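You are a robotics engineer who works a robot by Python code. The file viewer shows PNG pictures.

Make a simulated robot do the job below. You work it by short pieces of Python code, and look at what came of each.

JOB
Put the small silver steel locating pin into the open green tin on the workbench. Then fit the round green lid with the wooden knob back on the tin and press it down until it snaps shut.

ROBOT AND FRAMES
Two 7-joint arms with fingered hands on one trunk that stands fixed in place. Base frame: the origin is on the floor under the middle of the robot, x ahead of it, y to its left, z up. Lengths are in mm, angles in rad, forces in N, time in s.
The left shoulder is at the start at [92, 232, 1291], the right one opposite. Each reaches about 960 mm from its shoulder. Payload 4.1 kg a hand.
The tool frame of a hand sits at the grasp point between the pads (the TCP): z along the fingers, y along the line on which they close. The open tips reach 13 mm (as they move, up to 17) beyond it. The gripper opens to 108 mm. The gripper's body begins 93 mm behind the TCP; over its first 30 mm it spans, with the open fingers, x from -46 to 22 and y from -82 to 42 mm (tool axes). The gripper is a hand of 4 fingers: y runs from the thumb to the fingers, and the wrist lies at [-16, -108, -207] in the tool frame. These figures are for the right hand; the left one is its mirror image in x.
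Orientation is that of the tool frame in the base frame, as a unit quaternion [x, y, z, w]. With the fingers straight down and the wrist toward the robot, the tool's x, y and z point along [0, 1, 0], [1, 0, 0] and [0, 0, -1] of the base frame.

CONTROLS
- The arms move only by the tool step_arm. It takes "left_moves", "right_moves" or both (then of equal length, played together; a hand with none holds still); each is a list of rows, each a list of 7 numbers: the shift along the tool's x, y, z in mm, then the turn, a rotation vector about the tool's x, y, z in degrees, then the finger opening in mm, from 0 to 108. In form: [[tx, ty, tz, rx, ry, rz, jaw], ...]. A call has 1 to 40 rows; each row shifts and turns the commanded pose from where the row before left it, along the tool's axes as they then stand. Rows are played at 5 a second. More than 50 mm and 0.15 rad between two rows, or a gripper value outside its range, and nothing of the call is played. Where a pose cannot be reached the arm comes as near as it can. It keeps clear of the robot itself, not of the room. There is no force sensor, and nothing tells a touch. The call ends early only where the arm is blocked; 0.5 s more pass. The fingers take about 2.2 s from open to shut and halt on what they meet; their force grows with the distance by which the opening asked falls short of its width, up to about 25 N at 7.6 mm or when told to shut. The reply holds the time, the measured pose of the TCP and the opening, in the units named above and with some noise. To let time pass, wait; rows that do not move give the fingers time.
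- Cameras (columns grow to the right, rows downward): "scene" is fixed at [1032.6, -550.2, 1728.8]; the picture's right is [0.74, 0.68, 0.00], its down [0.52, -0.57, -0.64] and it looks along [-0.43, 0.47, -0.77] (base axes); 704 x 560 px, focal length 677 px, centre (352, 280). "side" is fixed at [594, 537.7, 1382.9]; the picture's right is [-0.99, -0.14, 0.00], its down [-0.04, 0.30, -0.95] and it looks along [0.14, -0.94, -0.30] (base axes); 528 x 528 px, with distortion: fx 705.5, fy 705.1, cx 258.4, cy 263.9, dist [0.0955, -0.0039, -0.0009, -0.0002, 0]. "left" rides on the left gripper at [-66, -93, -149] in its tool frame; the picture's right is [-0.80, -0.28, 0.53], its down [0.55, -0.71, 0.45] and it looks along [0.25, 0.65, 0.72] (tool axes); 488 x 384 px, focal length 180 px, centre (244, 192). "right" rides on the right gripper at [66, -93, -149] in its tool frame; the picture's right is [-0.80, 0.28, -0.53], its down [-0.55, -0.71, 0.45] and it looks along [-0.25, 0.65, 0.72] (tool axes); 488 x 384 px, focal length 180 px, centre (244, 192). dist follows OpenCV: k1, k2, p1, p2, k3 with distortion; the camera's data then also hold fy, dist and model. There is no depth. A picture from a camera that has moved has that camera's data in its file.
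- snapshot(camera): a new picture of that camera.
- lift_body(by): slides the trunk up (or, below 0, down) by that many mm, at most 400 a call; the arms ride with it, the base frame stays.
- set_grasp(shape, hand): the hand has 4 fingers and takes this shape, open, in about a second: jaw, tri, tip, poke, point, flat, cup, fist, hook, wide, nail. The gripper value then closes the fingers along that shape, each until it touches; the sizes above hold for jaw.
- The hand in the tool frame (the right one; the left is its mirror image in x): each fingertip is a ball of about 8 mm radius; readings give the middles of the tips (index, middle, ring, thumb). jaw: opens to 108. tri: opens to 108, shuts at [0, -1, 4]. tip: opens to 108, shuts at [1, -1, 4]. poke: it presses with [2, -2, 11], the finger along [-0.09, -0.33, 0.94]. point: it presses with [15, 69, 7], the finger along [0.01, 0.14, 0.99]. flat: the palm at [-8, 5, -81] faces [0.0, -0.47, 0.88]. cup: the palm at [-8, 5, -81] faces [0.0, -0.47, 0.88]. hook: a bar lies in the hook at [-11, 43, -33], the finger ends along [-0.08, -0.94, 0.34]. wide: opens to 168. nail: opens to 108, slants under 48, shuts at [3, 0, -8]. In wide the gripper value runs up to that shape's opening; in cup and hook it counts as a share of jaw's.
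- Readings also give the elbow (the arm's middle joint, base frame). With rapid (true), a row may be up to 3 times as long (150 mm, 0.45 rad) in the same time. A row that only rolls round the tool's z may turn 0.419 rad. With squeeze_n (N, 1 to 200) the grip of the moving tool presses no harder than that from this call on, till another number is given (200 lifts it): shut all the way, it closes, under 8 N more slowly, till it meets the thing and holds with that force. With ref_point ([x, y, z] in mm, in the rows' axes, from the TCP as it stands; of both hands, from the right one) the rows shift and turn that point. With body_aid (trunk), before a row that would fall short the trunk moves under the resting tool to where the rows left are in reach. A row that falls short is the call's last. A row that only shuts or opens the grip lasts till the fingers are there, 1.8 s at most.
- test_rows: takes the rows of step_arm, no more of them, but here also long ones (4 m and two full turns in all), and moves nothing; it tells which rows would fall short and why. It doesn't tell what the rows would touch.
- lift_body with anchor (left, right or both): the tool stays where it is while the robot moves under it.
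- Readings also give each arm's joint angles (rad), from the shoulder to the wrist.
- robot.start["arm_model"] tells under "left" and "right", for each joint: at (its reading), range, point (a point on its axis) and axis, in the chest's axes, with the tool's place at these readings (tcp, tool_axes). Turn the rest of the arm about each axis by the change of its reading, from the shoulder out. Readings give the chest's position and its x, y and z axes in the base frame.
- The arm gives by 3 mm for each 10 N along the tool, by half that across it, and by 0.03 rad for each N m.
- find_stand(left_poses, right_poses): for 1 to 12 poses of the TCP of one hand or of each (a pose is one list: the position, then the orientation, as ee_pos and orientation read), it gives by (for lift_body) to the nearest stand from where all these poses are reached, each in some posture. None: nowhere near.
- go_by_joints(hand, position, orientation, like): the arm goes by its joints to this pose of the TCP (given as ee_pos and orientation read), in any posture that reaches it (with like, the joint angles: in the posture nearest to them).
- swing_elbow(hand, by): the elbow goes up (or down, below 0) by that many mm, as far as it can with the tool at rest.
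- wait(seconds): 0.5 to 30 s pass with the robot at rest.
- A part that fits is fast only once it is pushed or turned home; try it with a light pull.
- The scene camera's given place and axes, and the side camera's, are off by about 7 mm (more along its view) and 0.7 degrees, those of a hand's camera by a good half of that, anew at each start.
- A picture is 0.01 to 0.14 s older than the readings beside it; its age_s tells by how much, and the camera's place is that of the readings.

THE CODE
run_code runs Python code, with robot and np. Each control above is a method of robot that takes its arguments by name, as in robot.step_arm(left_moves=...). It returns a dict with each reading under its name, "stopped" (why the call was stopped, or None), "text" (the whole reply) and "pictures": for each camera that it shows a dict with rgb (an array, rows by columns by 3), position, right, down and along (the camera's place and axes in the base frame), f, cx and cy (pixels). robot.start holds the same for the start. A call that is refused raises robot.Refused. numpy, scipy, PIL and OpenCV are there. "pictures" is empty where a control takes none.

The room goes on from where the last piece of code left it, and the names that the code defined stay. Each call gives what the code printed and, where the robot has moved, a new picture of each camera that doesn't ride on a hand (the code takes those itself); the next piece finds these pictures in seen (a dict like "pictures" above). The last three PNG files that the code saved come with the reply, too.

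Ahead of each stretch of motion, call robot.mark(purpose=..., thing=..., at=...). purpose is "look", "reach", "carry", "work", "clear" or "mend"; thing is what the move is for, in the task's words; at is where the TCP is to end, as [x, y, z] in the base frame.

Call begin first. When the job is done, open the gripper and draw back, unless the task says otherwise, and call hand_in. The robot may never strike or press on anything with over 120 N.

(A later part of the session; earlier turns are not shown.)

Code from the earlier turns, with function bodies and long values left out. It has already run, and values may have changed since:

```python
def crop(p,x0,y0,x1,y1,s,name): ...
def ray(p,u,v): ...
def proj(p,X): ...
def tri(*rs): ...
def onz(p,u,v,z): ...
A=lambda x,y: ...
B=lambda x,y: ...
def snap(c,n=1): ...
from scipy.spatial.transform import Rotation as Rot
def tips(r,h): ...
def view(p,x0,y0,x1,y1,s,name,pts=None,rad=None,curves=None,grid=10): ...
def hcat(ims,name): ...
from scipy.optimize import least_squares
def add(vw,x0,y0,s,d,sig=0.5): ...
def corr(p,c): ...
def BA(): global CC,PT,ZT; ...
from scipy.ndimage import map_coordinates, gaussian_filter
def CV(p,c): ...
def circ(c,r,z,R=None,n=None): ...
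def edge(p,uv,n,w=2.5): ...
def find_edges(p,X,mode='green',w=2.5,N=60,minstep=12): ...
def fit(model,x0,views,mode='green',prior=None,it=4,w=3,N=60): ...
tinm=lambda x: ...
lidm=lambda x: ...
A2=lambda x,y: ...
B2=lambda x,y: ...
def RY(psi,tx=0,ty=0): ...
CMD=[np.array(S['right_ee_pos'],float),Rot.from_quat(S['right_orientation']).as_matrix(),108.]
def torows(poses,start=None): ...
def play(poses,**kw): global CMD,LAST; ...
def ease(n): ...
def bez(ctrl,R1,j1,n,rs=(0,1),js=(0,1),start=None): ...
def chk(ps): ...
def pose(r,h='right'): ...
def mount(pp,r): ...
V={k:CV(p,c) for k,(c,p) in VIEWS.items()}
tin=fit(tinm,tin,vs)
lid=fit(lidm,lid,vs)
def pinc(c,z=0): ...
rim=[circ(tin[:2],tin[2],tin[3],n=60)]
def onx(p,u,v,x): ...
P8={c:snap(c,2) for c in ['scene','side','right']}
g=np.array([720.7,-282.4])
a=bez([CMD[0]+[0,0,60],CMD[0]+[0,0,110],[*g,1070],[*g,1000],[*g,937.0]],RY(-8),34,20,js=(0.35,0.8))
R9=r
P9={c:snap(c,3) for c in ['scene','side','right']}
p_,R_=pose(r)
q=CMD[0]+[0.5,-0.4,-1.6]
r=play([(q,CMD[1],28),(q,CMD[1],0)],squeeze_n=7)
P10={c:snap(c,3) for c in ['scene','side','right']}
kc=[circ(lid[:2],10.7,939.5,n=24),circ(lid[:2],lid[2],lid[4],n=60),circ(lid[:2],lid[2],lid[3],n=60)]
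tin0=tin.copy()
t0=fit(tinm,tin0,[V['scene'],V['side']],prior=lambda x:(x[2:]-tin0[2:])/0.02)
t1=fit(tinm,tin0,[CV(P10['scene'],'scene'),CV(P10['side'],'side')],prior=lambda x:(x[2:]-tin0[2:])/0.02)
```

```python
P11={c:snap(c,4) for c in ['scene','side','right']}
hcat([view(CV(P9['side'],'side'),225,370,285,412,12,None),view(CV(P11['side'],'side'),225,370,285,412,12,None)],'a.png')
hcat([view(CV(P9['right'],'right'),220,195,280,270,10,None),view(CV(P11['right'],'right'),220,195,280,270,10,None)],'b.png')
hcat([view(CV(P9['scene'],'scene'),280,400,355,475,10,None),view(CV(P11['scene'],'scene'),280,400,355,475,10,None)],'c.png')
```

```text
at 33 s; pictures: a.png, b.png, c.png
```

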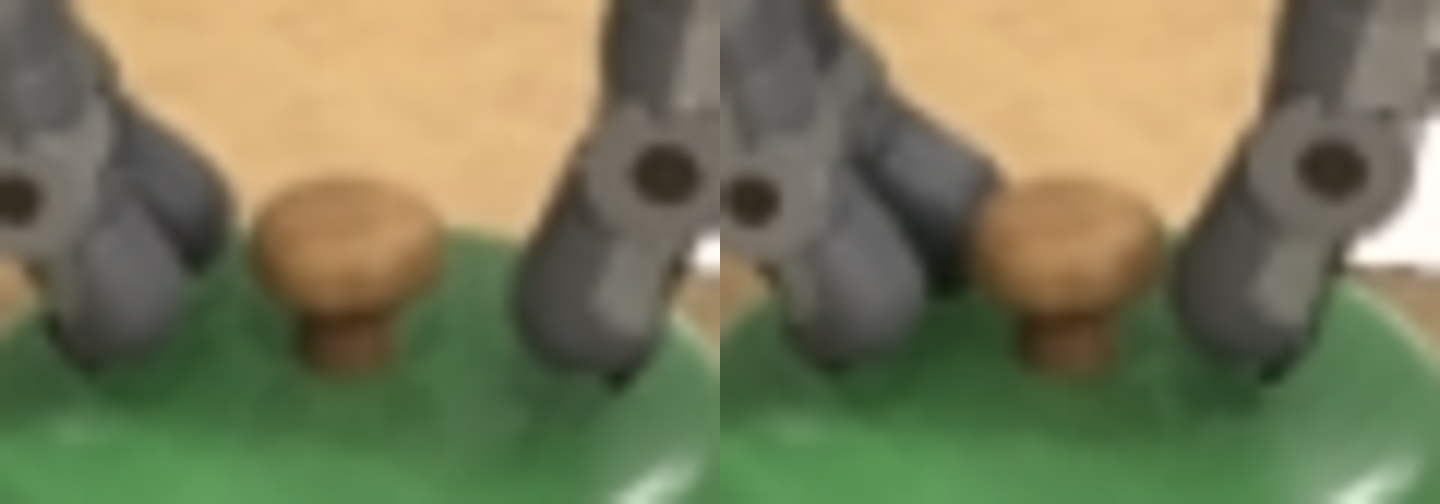

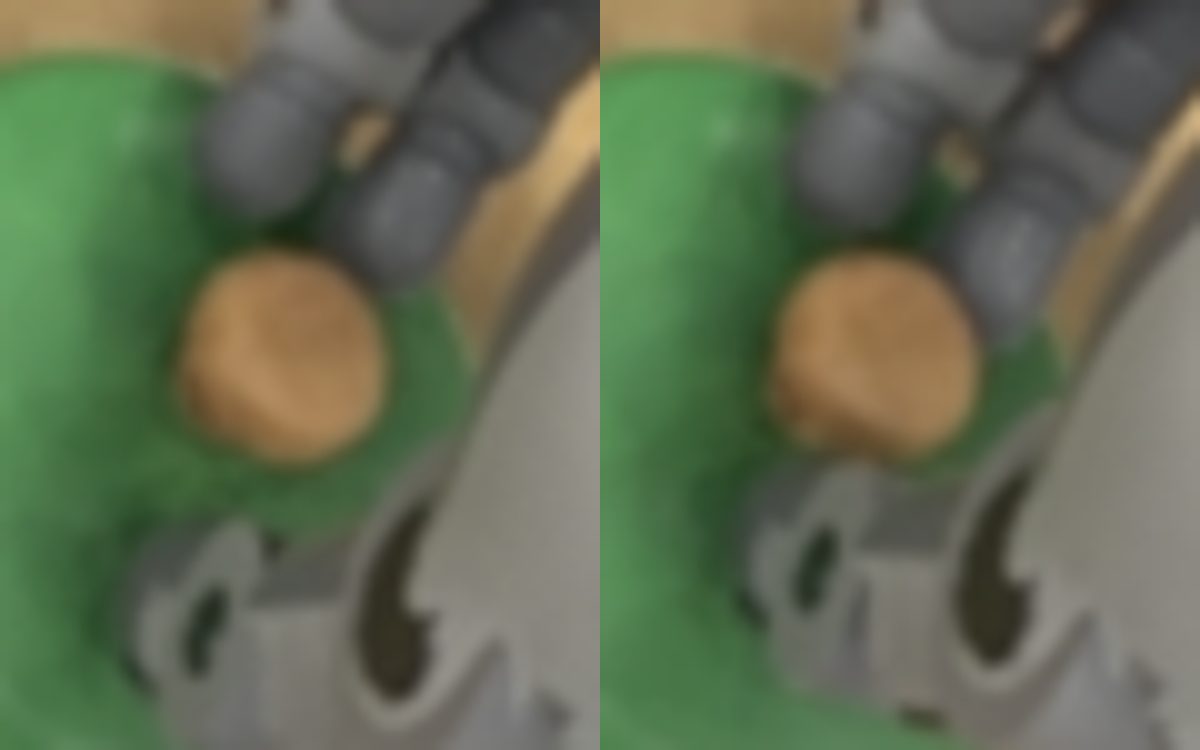

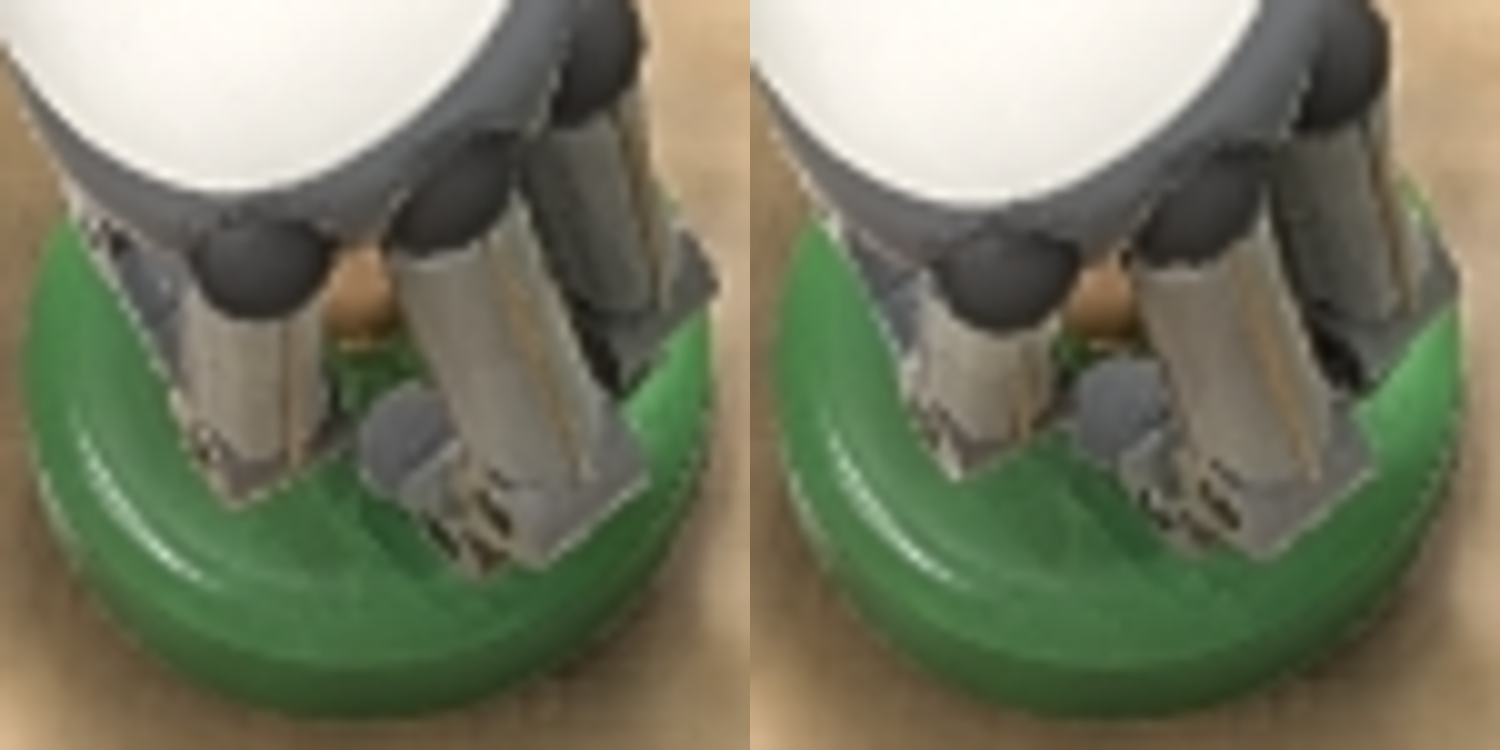

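```python
robot.mark(purpose='reach',thing='round green lid with the wooden knob',at=[718.8,-280,940.6])
q=CMD[0]+[0.3,0,3.0]
r=play([(q,CMD[1],0)]*4,squeeze_n=7)
R11=r;P11={c:snap(c,3) for c in ['scene','side','right']}
view(CV(P11['side'],'side'),200,330,310,440,9,'a.png',tips(r,'right'),7,curves=kc)
view(CV(mount(P11['right'],r),'right'),170,180,310,320,7,'c.png',tips(r,'right'),7,curves=kc)
```

```text
stopped None t 33.8 pos [720.0, -280.8, 938.4] err [-1.5  2.   0. ] roterr [-0.1 -0.2  0.1] grip 19.4
tips [[9.9, 19.9, 4.4], [-9.3, 13.8, 3.3], [-26.8, -3.4, -71.3], [-0.8, -17.4, 2.7]]
at 34 s; pictures: scene, side, a.png, c.png
```

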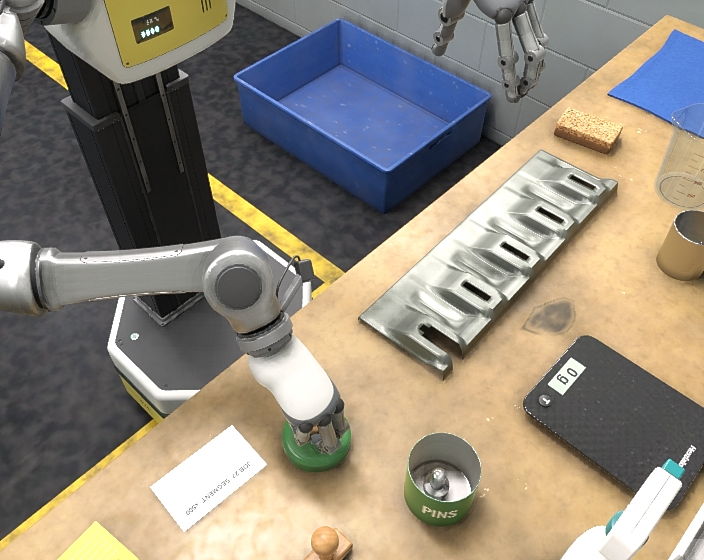

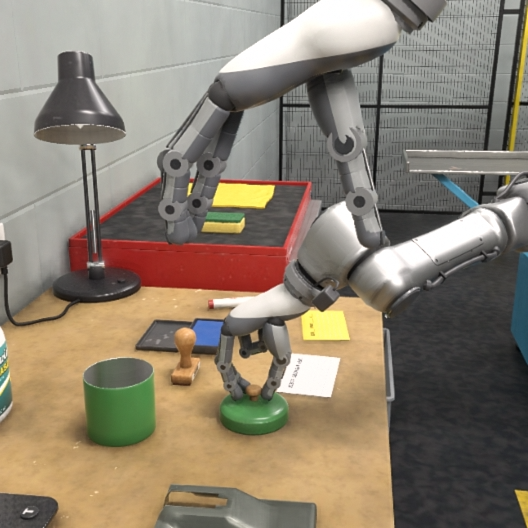

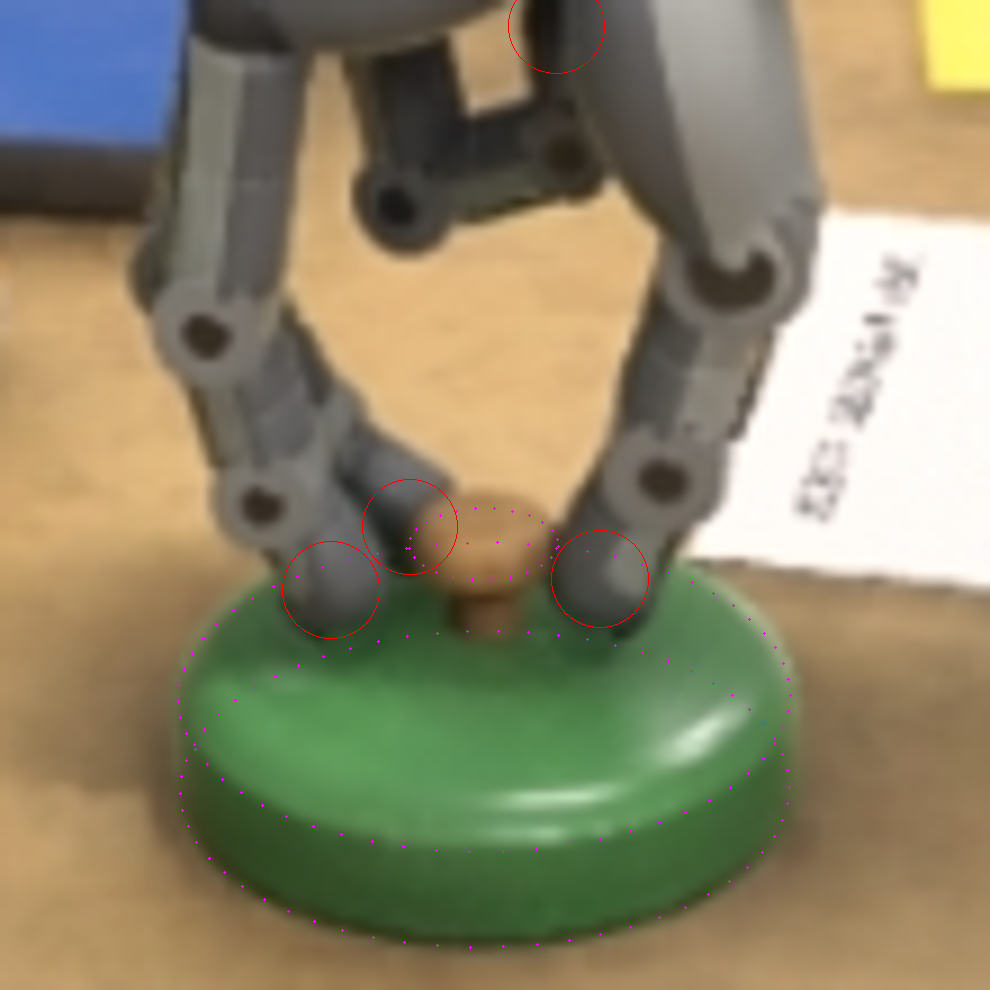

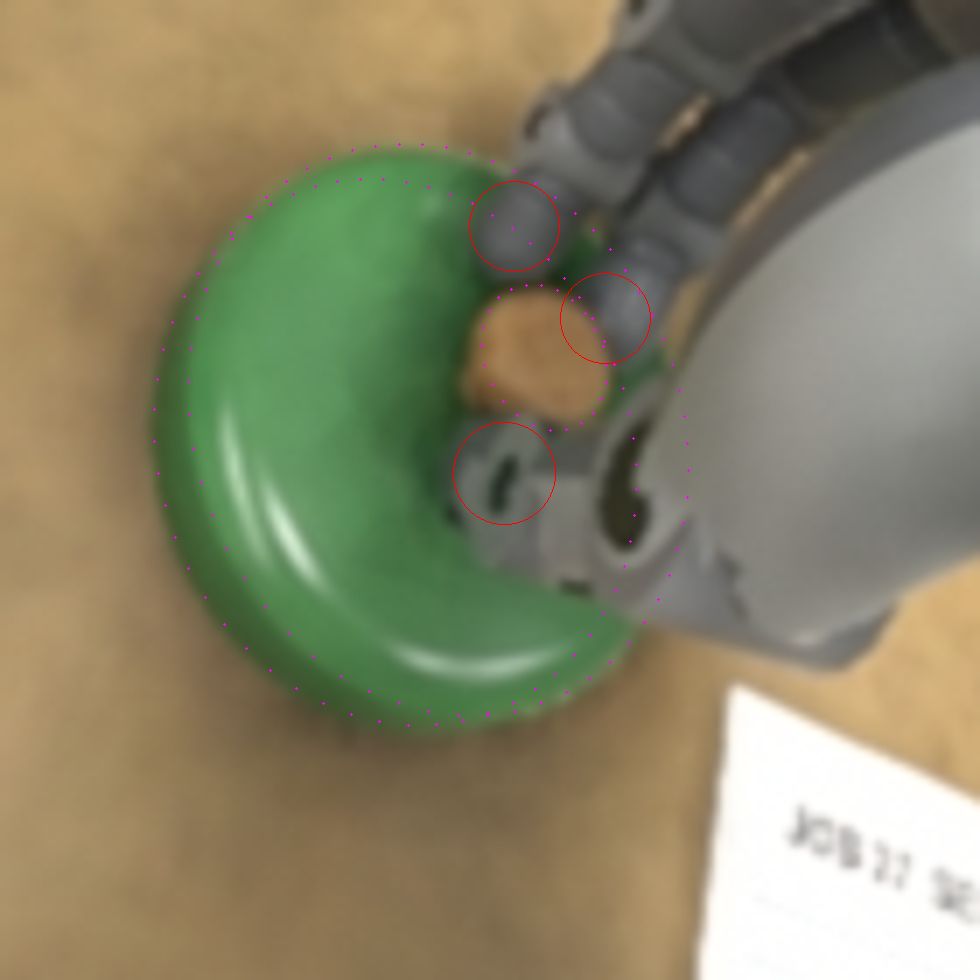

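```python
q=CMD[0]+[0,0,2.2]
r=play([(q,CMD[1],0)]*4,squeeze_n=7)
R12=r;P12={c:snap(c,3) for c in ['scene','side','right']}
view(CV(P12['side'],'side'),200,330,310,440,9,'a.png',tips(r,'right'),7,curves=kc)
view(CV(mount(P12['right'],r),'right'),170,180,310,320,7,'c.png',tips(r,'right'),7,curves=kc)
```

```text
stopped None t 35.1 pos [720.0, -281.9, 939.9] err [-1.5  0.9 -0.7] roterr [0.  0.2 0.1] grip 17.1
tips [[8.7, 15.3, 3.8], [-9.3, 13.8, 3.3], [-26.8, -3.4, -71.3], [-0.2, -15.6, 2.9]]
at 35 s; pictures: scene, side, a.png, c.png
```

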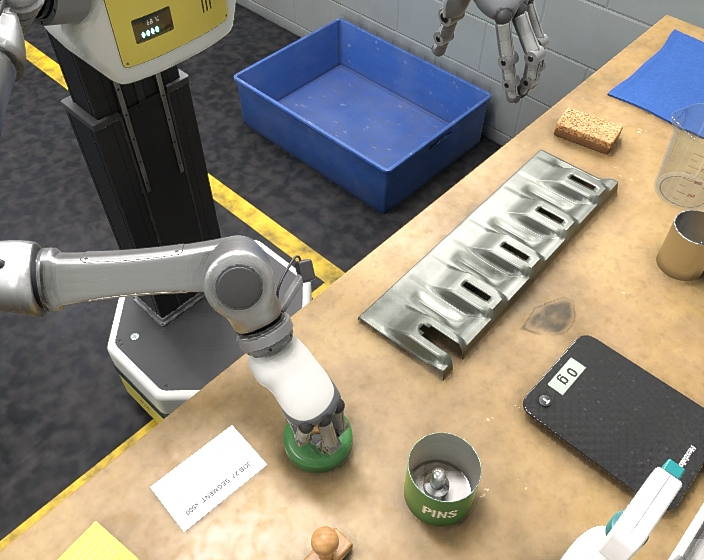

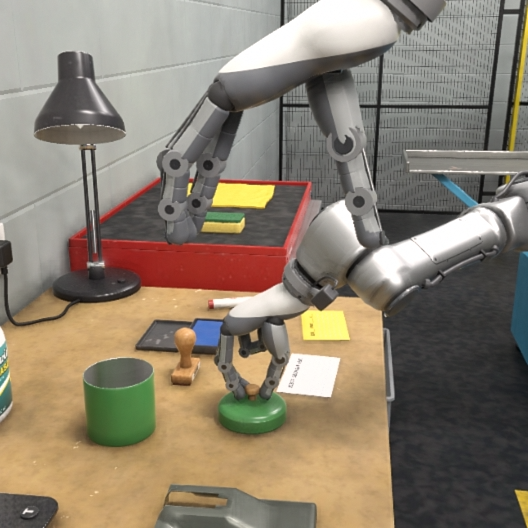

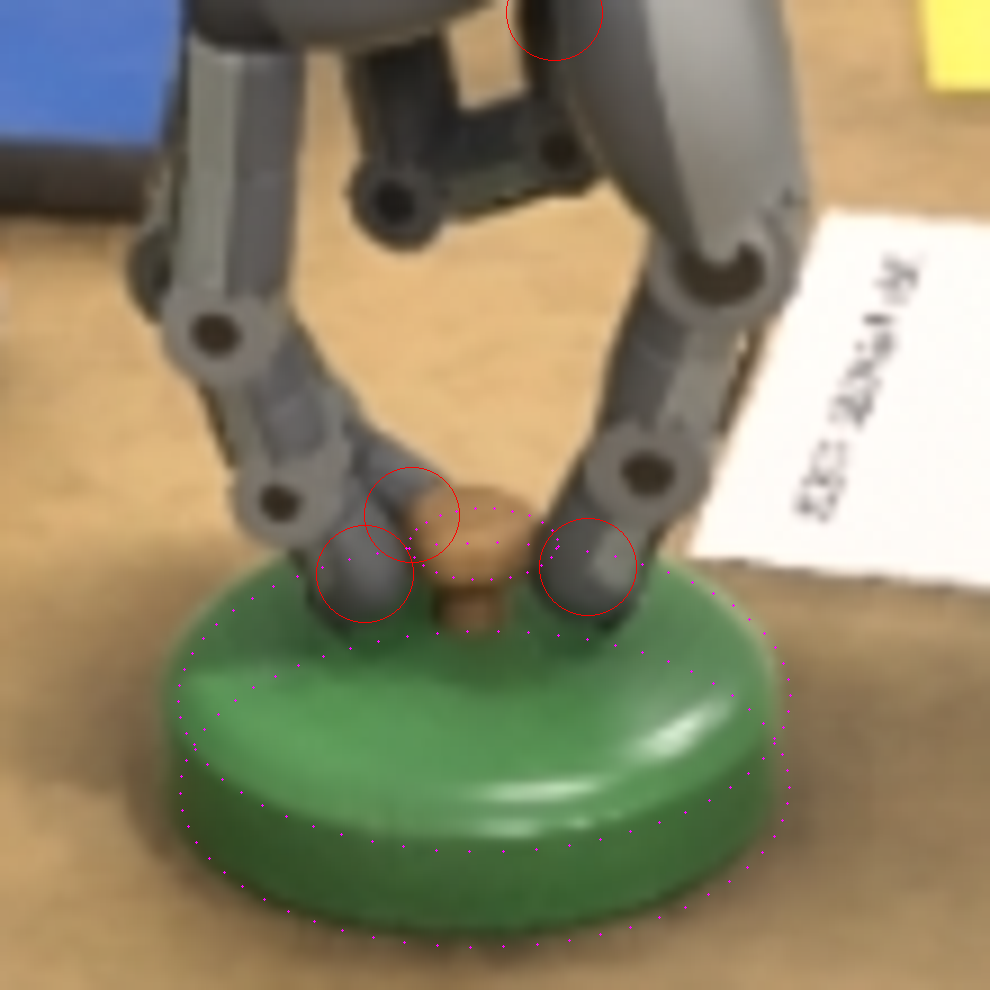

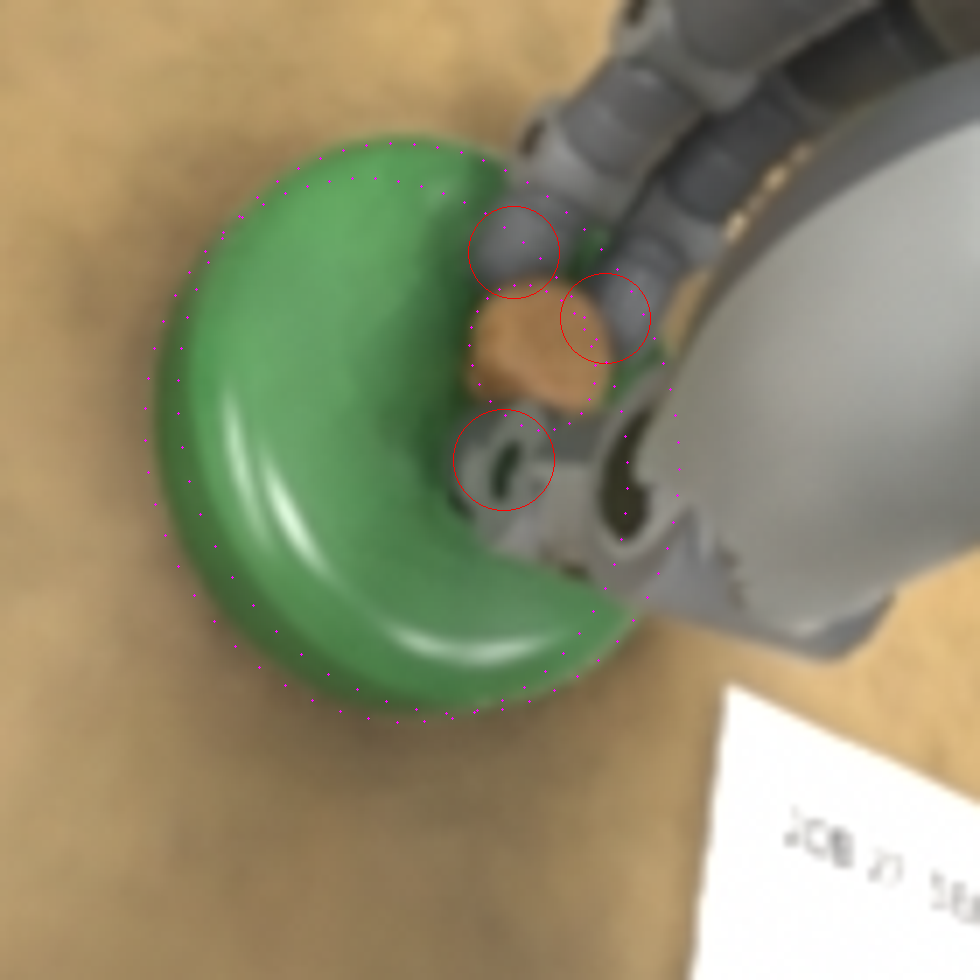

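```python
tin=tin0.copy();tin[:2]+=(t1-t0)[:2];print(tin)
g=np.array([880.8,-230.0])
a=bez([CMD[0]+[0,0,70],CMD[0]+[10,3,150],[*(g-[15,5]),1075],[*g,1050],[*g,1026.5]],RY(-8),0,19);chk(a)
for q,_,j in a: print(q,'gap xy',round(np.linalg.norm(q[:2]-tin[:2])-88),'lid over rim',round(q[2]-38-981))
assert all((np.linalg.norm(q[:2]-tin[:2])-88>20) or (q[2]-38-981>7) for q,_,_ in a)
robot.mark(purpose='carry',thing='round green lid with the wooden knob',at=[879.6,-228.1,1028])
r=play(a,squeeze_n=10)
R13=r;P13={c:snap(c,4) for c in ['scene','side','right']}
rim=[circ(tin[:2],tin[2],tin[3],n=60)]
view(CV(P13['side'],'side'),60,300,180,420,9,'a.png',tips(r,'right'),7,curves=rim)
view(CV(P13['scene'],'scene'),385,400,505,530,8,'b.png',curves=rim)
view(CV(mount(P13['right'],r),'right'),160,170,310,320,7,'c.png',tips(r,'right'),7,curves=rim)
```

```text
[ 881.4 -227.5   42.7  981.3  903. ]
19 max step 24.938198819477687 max turn 0.0
[ 721.5 -282.8  943. ] gap xy 81 lid over rim -76
[ 721.6 -282.8  950.1] gap xy 81 lid over rim -69
[ 722.1 -282.6  961.8] gap xy 81 lid over rim -57
[ 723.7 -282.1  977.5] gap xy 79 lid over rim -42
[ 727.8 -280.8  995.9] gap xy 75 lid over rim -23
[ 735.6 -278.2 1015.1] gap xy 66 lid over rim -4
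[ 748.4 -274.  1033. ] gap xy 53 lid over rim 14
[ 766.2 -268.1 1047.6] gap xy 34 lid over rim 29
[ 788.  -260.9 1057.3] gap xy 11 lid over rim 38
[ 811.2 -253.2 1061.8] gap xy -13 lid over rim 43
[ 833.3 -245.8 1061.5] gap xy -37 lid over rim 43
[ 851.7 -239.7 1057.7] gap xy -56 lid over rim 39
[ 865.1 -235.2 1051.8] gap xy -70 lid over rim 33
[ 873.6 -232.4 1045.2] gap xy -79 lid over rim 26
[ 878.1 -230.9 1038.9] gap xy -83 lid over rim 20
[ 880.  -230.3 1033.6] gap xy -85 lid over rim 15
[ 880.7 -230.  1029.7] gap xy -85 lid over rim 11
[ 880.8 -230.  1027.3] gap xy -85 lid over rim 8
[ 880.8 -230.  1026.5] gap xy -85 lid over rim 8
stopped None t 40.1 pos [879.8, -227.6, 1026.9] err [-1.   2.4  0.4] roterr [-0.2  0.1  0.1] grip 16.2
tips [[9.6, 15.9, 4.2], [-10.0, 12.1, 3.3], [-26.8, -3.4, -71.3], [-0.5, -14.7, 1.7]]
at 40 s; pictures: scene, side, a.png, b.png, c.png
```

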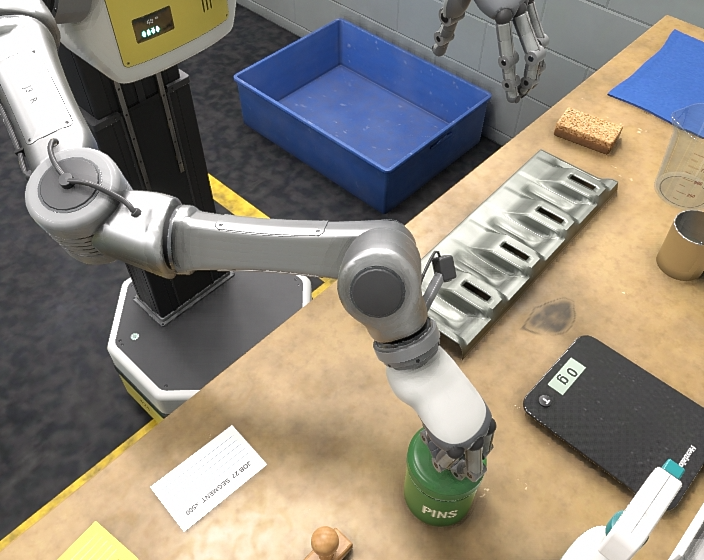

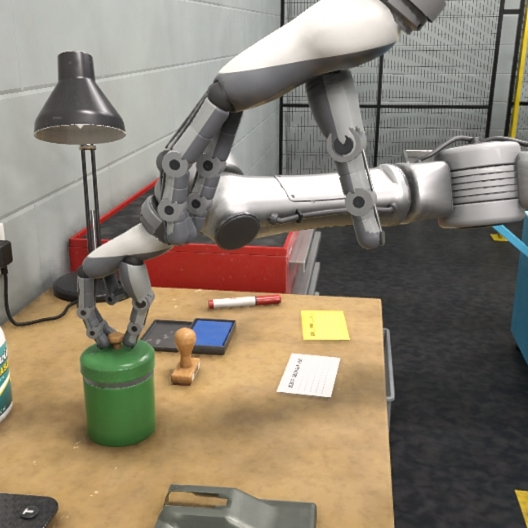

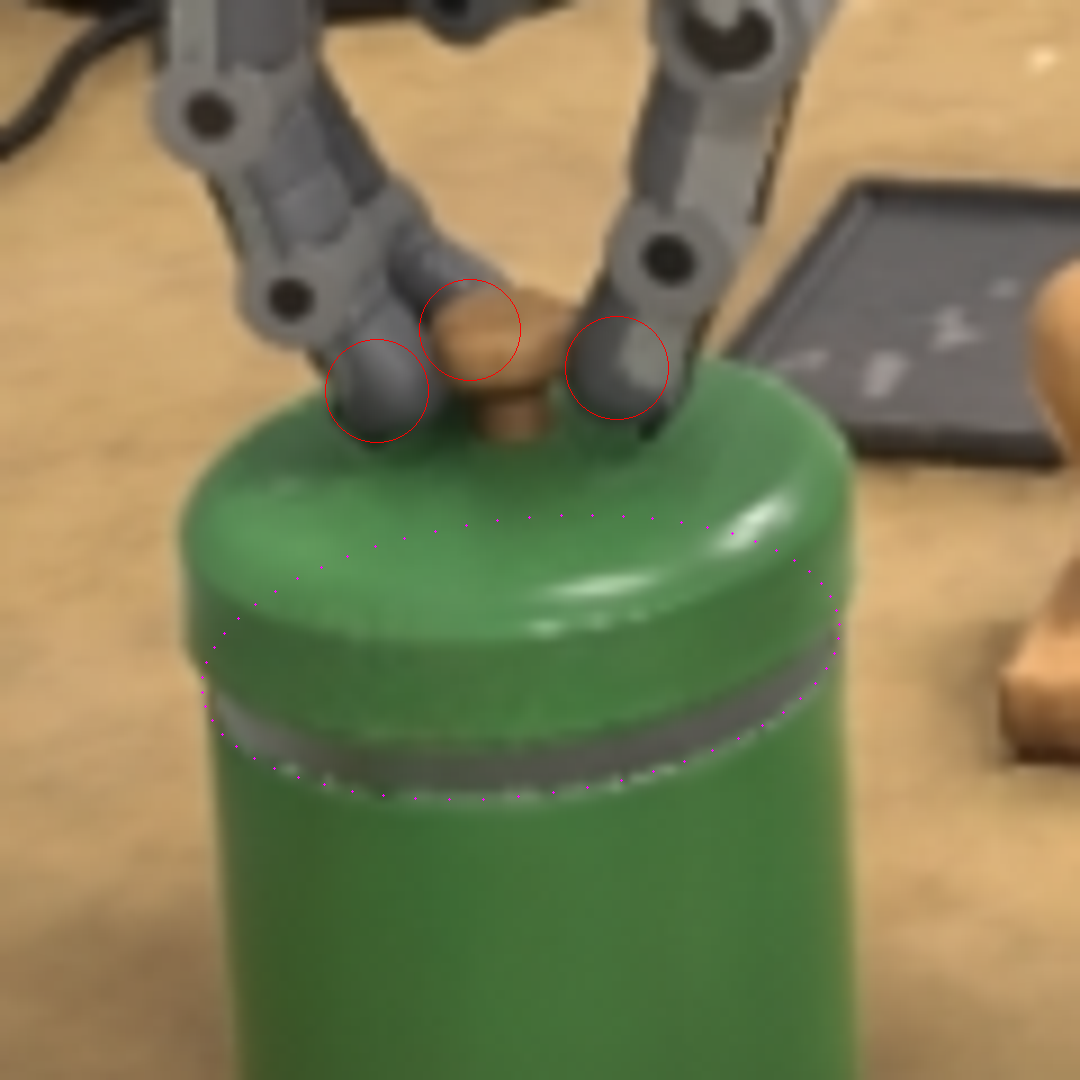

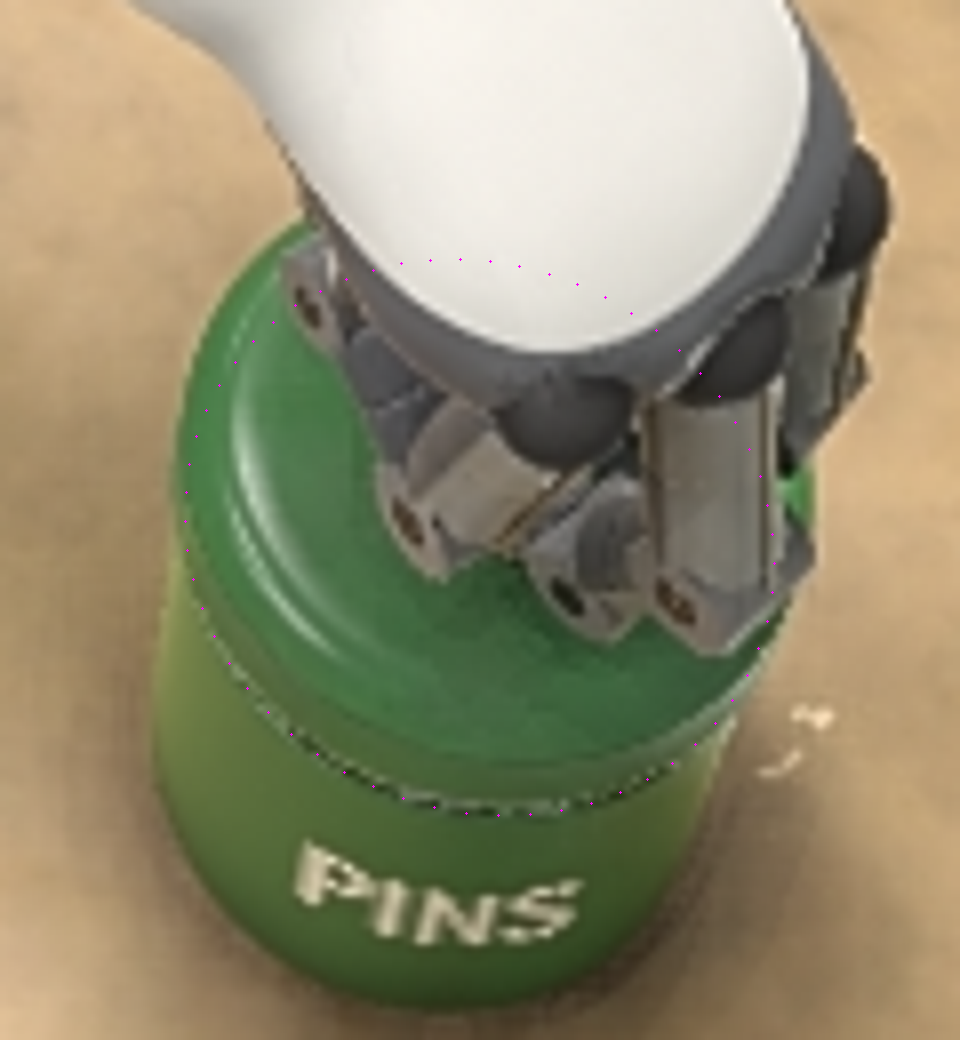

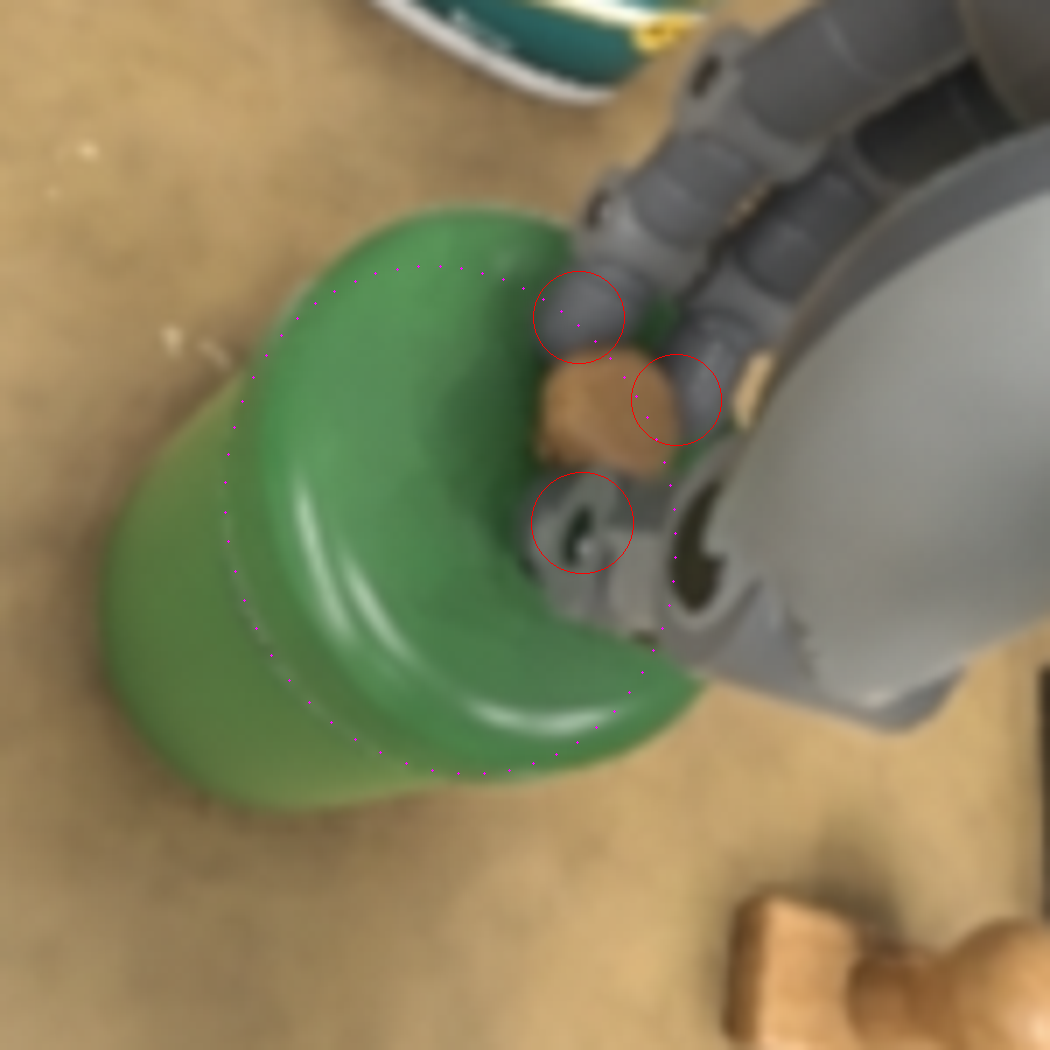

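```python
def find_edges2(p,X,rng,w=2.5,step=3,minstep=10):
    uv=proj(p,X);out=[]
    for lo,hi in rng:
      for a in np.radians(np.arange(lo,hi+.1,step)):
        n=np.array([np.cos(a),np.sin(a)]);i=np.argmax(uv@n)
        t,pr=edge(p,uv[i],n,w);f=pr[:,0]-pr[:,1]
        g=np.gradient(gaussian_filter(f,4));g[:10]=0;g[-10:]=0;j=np.argmax(g)
        if g[j]*20<minstep or j<=11 or j>=len(t)-12: continue
        k=slice(max(j-8,0),j+9);ww=np.clip(g[k]-0.5*g[j],0,None)
        out.append((n,uv[i]@n+(t[k]@ww)/ww.sum()))
    return out
def fit2(model,x0,vr,prior=None,it=4,sig=None):
    x=np.array(x0,float)
    for k in range(it):
        E=[find_edges2(p,model(x),rg,3 if k<2 else 2) for p,rg in vr]
        def res(x):
            X=model(x);r=[]
            for (p,_),e in zip(vr,E):
                uv=proj(p,X);r+=[(np.max(uv@n)-s)/0.3 for n,s in e]
            return np.r_[r,prior(x) if prior else []]
        s=least_squares(res,x,loss='soft_l1');x=s.x
    print('n',[len(e) for e in E],'rms px',round(float(np.sqrt(np.mean(res(x)**2))*0.3),2),'sd',np.round(np.sqrt(np.diag(np.linalg.inv(s.jac.T@s.jac))),2).tolist())
    return x
def lidpts(c,tilt,sh):
    R=Rot.from_rotvec([tilt[0],tilt[1],0],degrees=True).as_matrix();r,h,a,b=sh
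    pr=[(r,0),(r,h)]+[(r-a+a*np.cos(t),h+b*np.sin(t)) for t in np.radians([20,40,60,75,90])]
    return np.vstack([circ(c,rr,z,R) for rr,z in pr])
full=[(0,357)]
xl=fit2(lambda x:lidpts(x[:3],[0,0],x[3:]),[719.8,-280.3,901,44.4,15,4,4],[(V['scene'],full),(V['side'],[(-70,250)]),(V['left0'],full),(CV(mount(P9['right'],R9),'right'),[(60,275)])],prior=lambda x:(x[5:]-4)/2)
print(xl);SH=xl[3:]
s13=CV(P13['side'],'side');c13=CV(P13['scene'],'scene');h13=CV(mount(P13['right'],R13),'right')
rs=[(175,235),(40,140),(-70,5)];rc=[(178,230)];rh=[(205,280),(40,88)]
lm=lambda x:lidpts(x[:3],x[3:5],SH)
xa=fit2(lm,[881.4,-227.5,989,0,0],[(s13,rs),(c13,rc),(h13,rh)]);print('all',xa)
xb=fit2(lm,xa,[(s13,rs),(c13,rc)]);print('fixed cams',xb)
tm=lambda x:tinm([x[0],x[1],42.8,tin[3],x[2]])
print('tin',fit2(tm,[*tin[:2],903],[(s13,[(0,170)]),(c13,[(25,180)]),(h13,[(85,215)])]))
print('tin fixed',fit2(tm,[*tin[:2],903],[(s13,[(0,170)]),(c13,[(25,180)])]))
print('knob',tri(ray(s13,60+508/9,300+340/9),ray(h13,160+611/7,170+412/7)))
def lidc(x):
    R=Rot.from_rotvec([x[3],x[4],0],degrees=True).as_matrix();return [circ(x[:3],SH[0],0,R,60),circ(x[:3],SH[0],SH[1],R,60),circ(x[:3],10.7,38.3,R,20)]
view(s13,60,320,180,420,9,'a.png',curves=lidc(xa));view(c13,395,410,505,530,8,'b.png',curves=lidc(xa));view(h13,160,180,290,300,8,'c.png',curves=lidc(xa))
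```

```text
n [120, 107, 120, 72] rms px 0.25 sd [0.03, 0.04, 0.1, 0.05, 0.37, 1.73, 0.86]
[ 719.7 -280.4  900.8   44.6   14.4    6.4    5.4]
n [81, 18, 43] rms px 0.39 sd [0.08, 0.12, 0.1, 0.2, 0.18]
all [ 880.5 -226.8  989.7    0.1    0.8]
n [81, 18] rms px 0.19 sd [0.12, 0.31, 0.16, 0.2, 0.18]
fixed cams [ 880.6 -227.4  989.6   -0.1    0.5]
n [57, 52, 44] rms px 0.2 sd [0.05, 0.06, 0.08]
tin [ 881.2 -227.6  902.7]
n [57, 52] rms px 0.21 sd [0.06, 0.07, 0.08]
tin fixed [ 881.2 -227.6  902.8]
knob (array([ 880.2, -225.3, 1029. ]), [np.float64(0.37433034381138064), np.float64(0.3743303438115516)])
at 40 s; pictures: a.png, b.png, c.png
```

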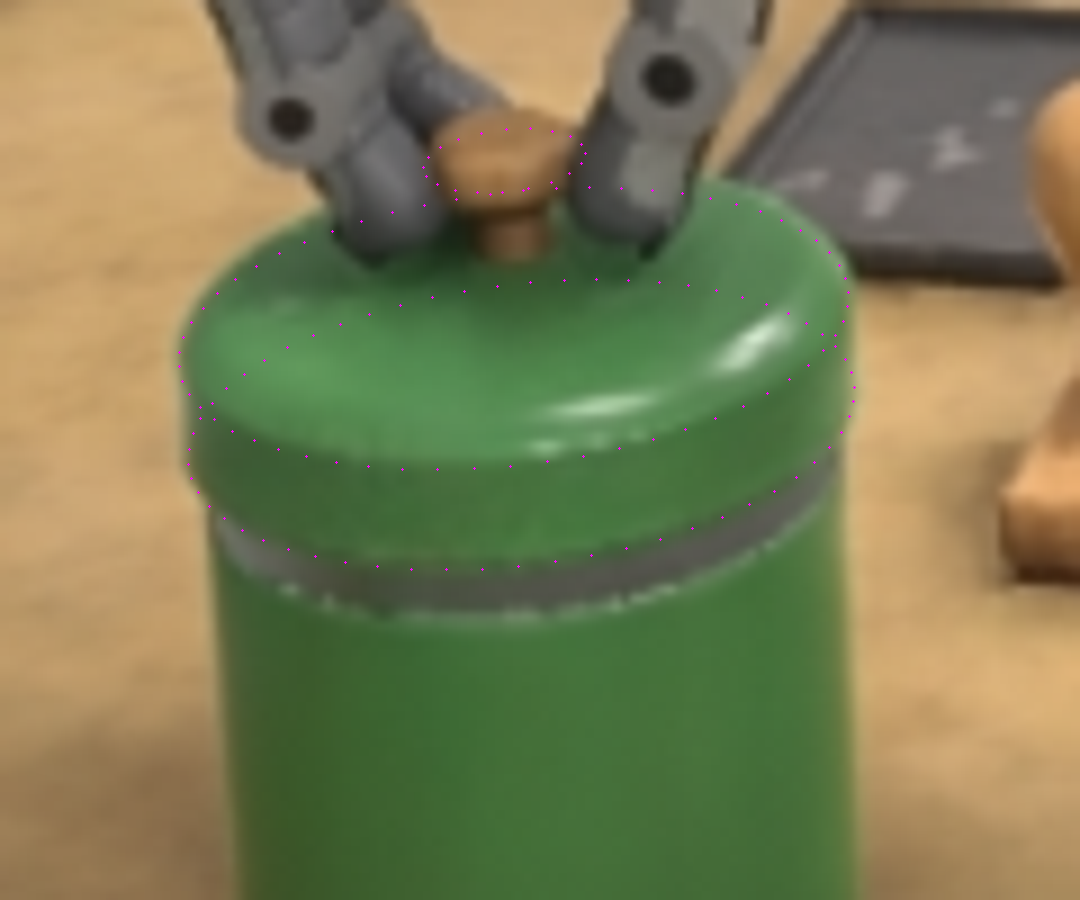

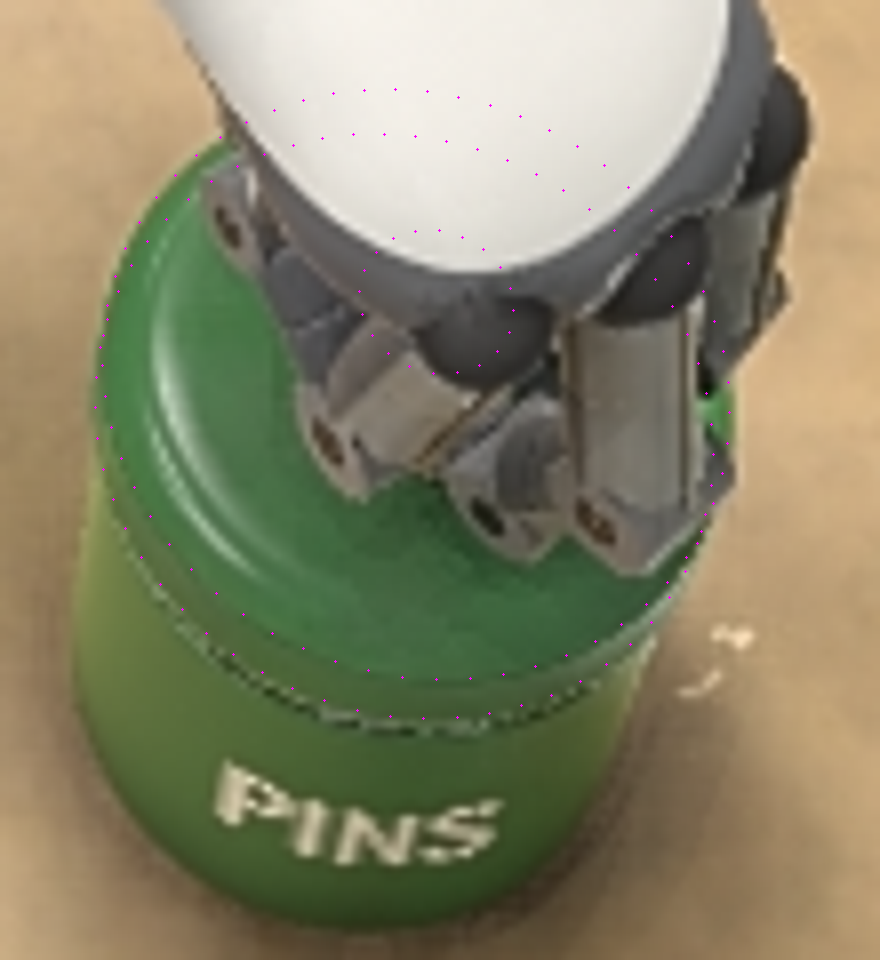

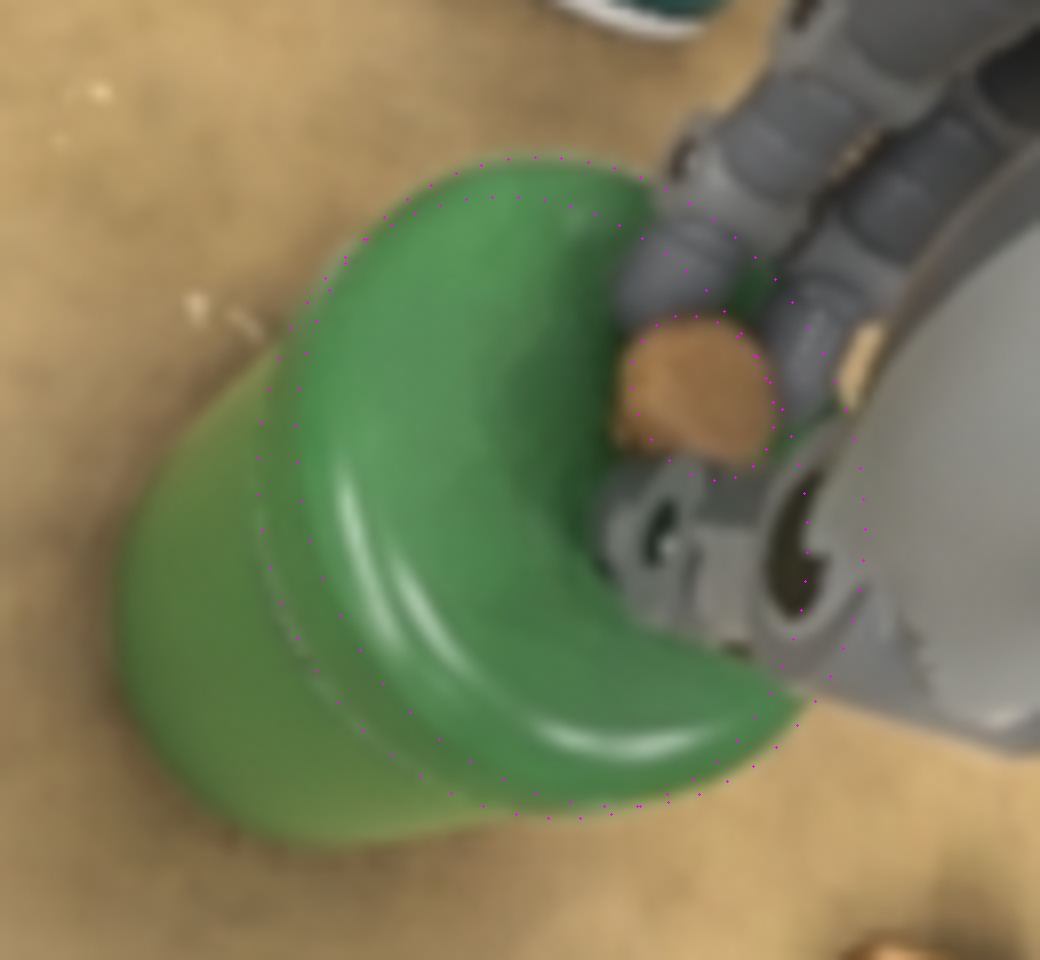

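```python
def look(r,n=3,x0=None):
    P={c:snap(c,n) for c in ['scene','side','right']}
    s,c,h=CV(P['side'],'side'),CV(P['scene'],'scene'),CV(mount(P['right'],r),'right')
    z0=r['right_ee_pos'][2]-37.3 if x0 is None else x0
    xa=fit2(lm,[881.2,-227.5,z0,0,0],[(s,[(178,235),(-70,-2)]),(c,rc),(h,rh)]);print('lid',np.round(xa,2).tolist())
    print('tin',fit2(tm,[*tin[:2],903],[(s,[(0,170)]),(c,[(25,180)])]))
    view(s,60,310,180,455,7,'a.png',curves=lidc(xa)[:1]);view(c,395,410,505,530,8,'b.png');view(h,160,170,300,310,7,'c.png')
    return P,xa
robot.mark(purpose='carry',thing='round green lid with the wooden knob',at=[880.4,-228,1011])
p=CMD[0]+[0.6,-0.4,0]
r=play([(p+[0,0,-z],CMD[1],0) for z in(1.5,4,7,9.5,12,14.5,16)],squeeze_n=10)
R14=r;P14,x14=look(r)
```

```text
stopped None t 42.1 pos [880.3, -229.0, 1011.4] err [-1.1  1.4  0.9] roterr [0.  0.2 0.1] grip 16.2
tips [[9.6, 15.9, 4.2], [-10.0, 12.1, 3.3], [-26.8, -3.4, -71.3], [-0.5, -14.7, 1.7]]
n [43, 18, 43] rms px 0.31 sd [0.08, 0.13, 0.19, 0.86, 0.47]
lid [880.83, -227.95, 972.57, -1.09, 0.24]
n [57, 52] rms px 0.19 sd [0.06, 0.07, 0.08]
tin [ 881.3 -227.6  902.8]
at 42 s; pictures: scene, side, a.png, b.png, c.png
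```

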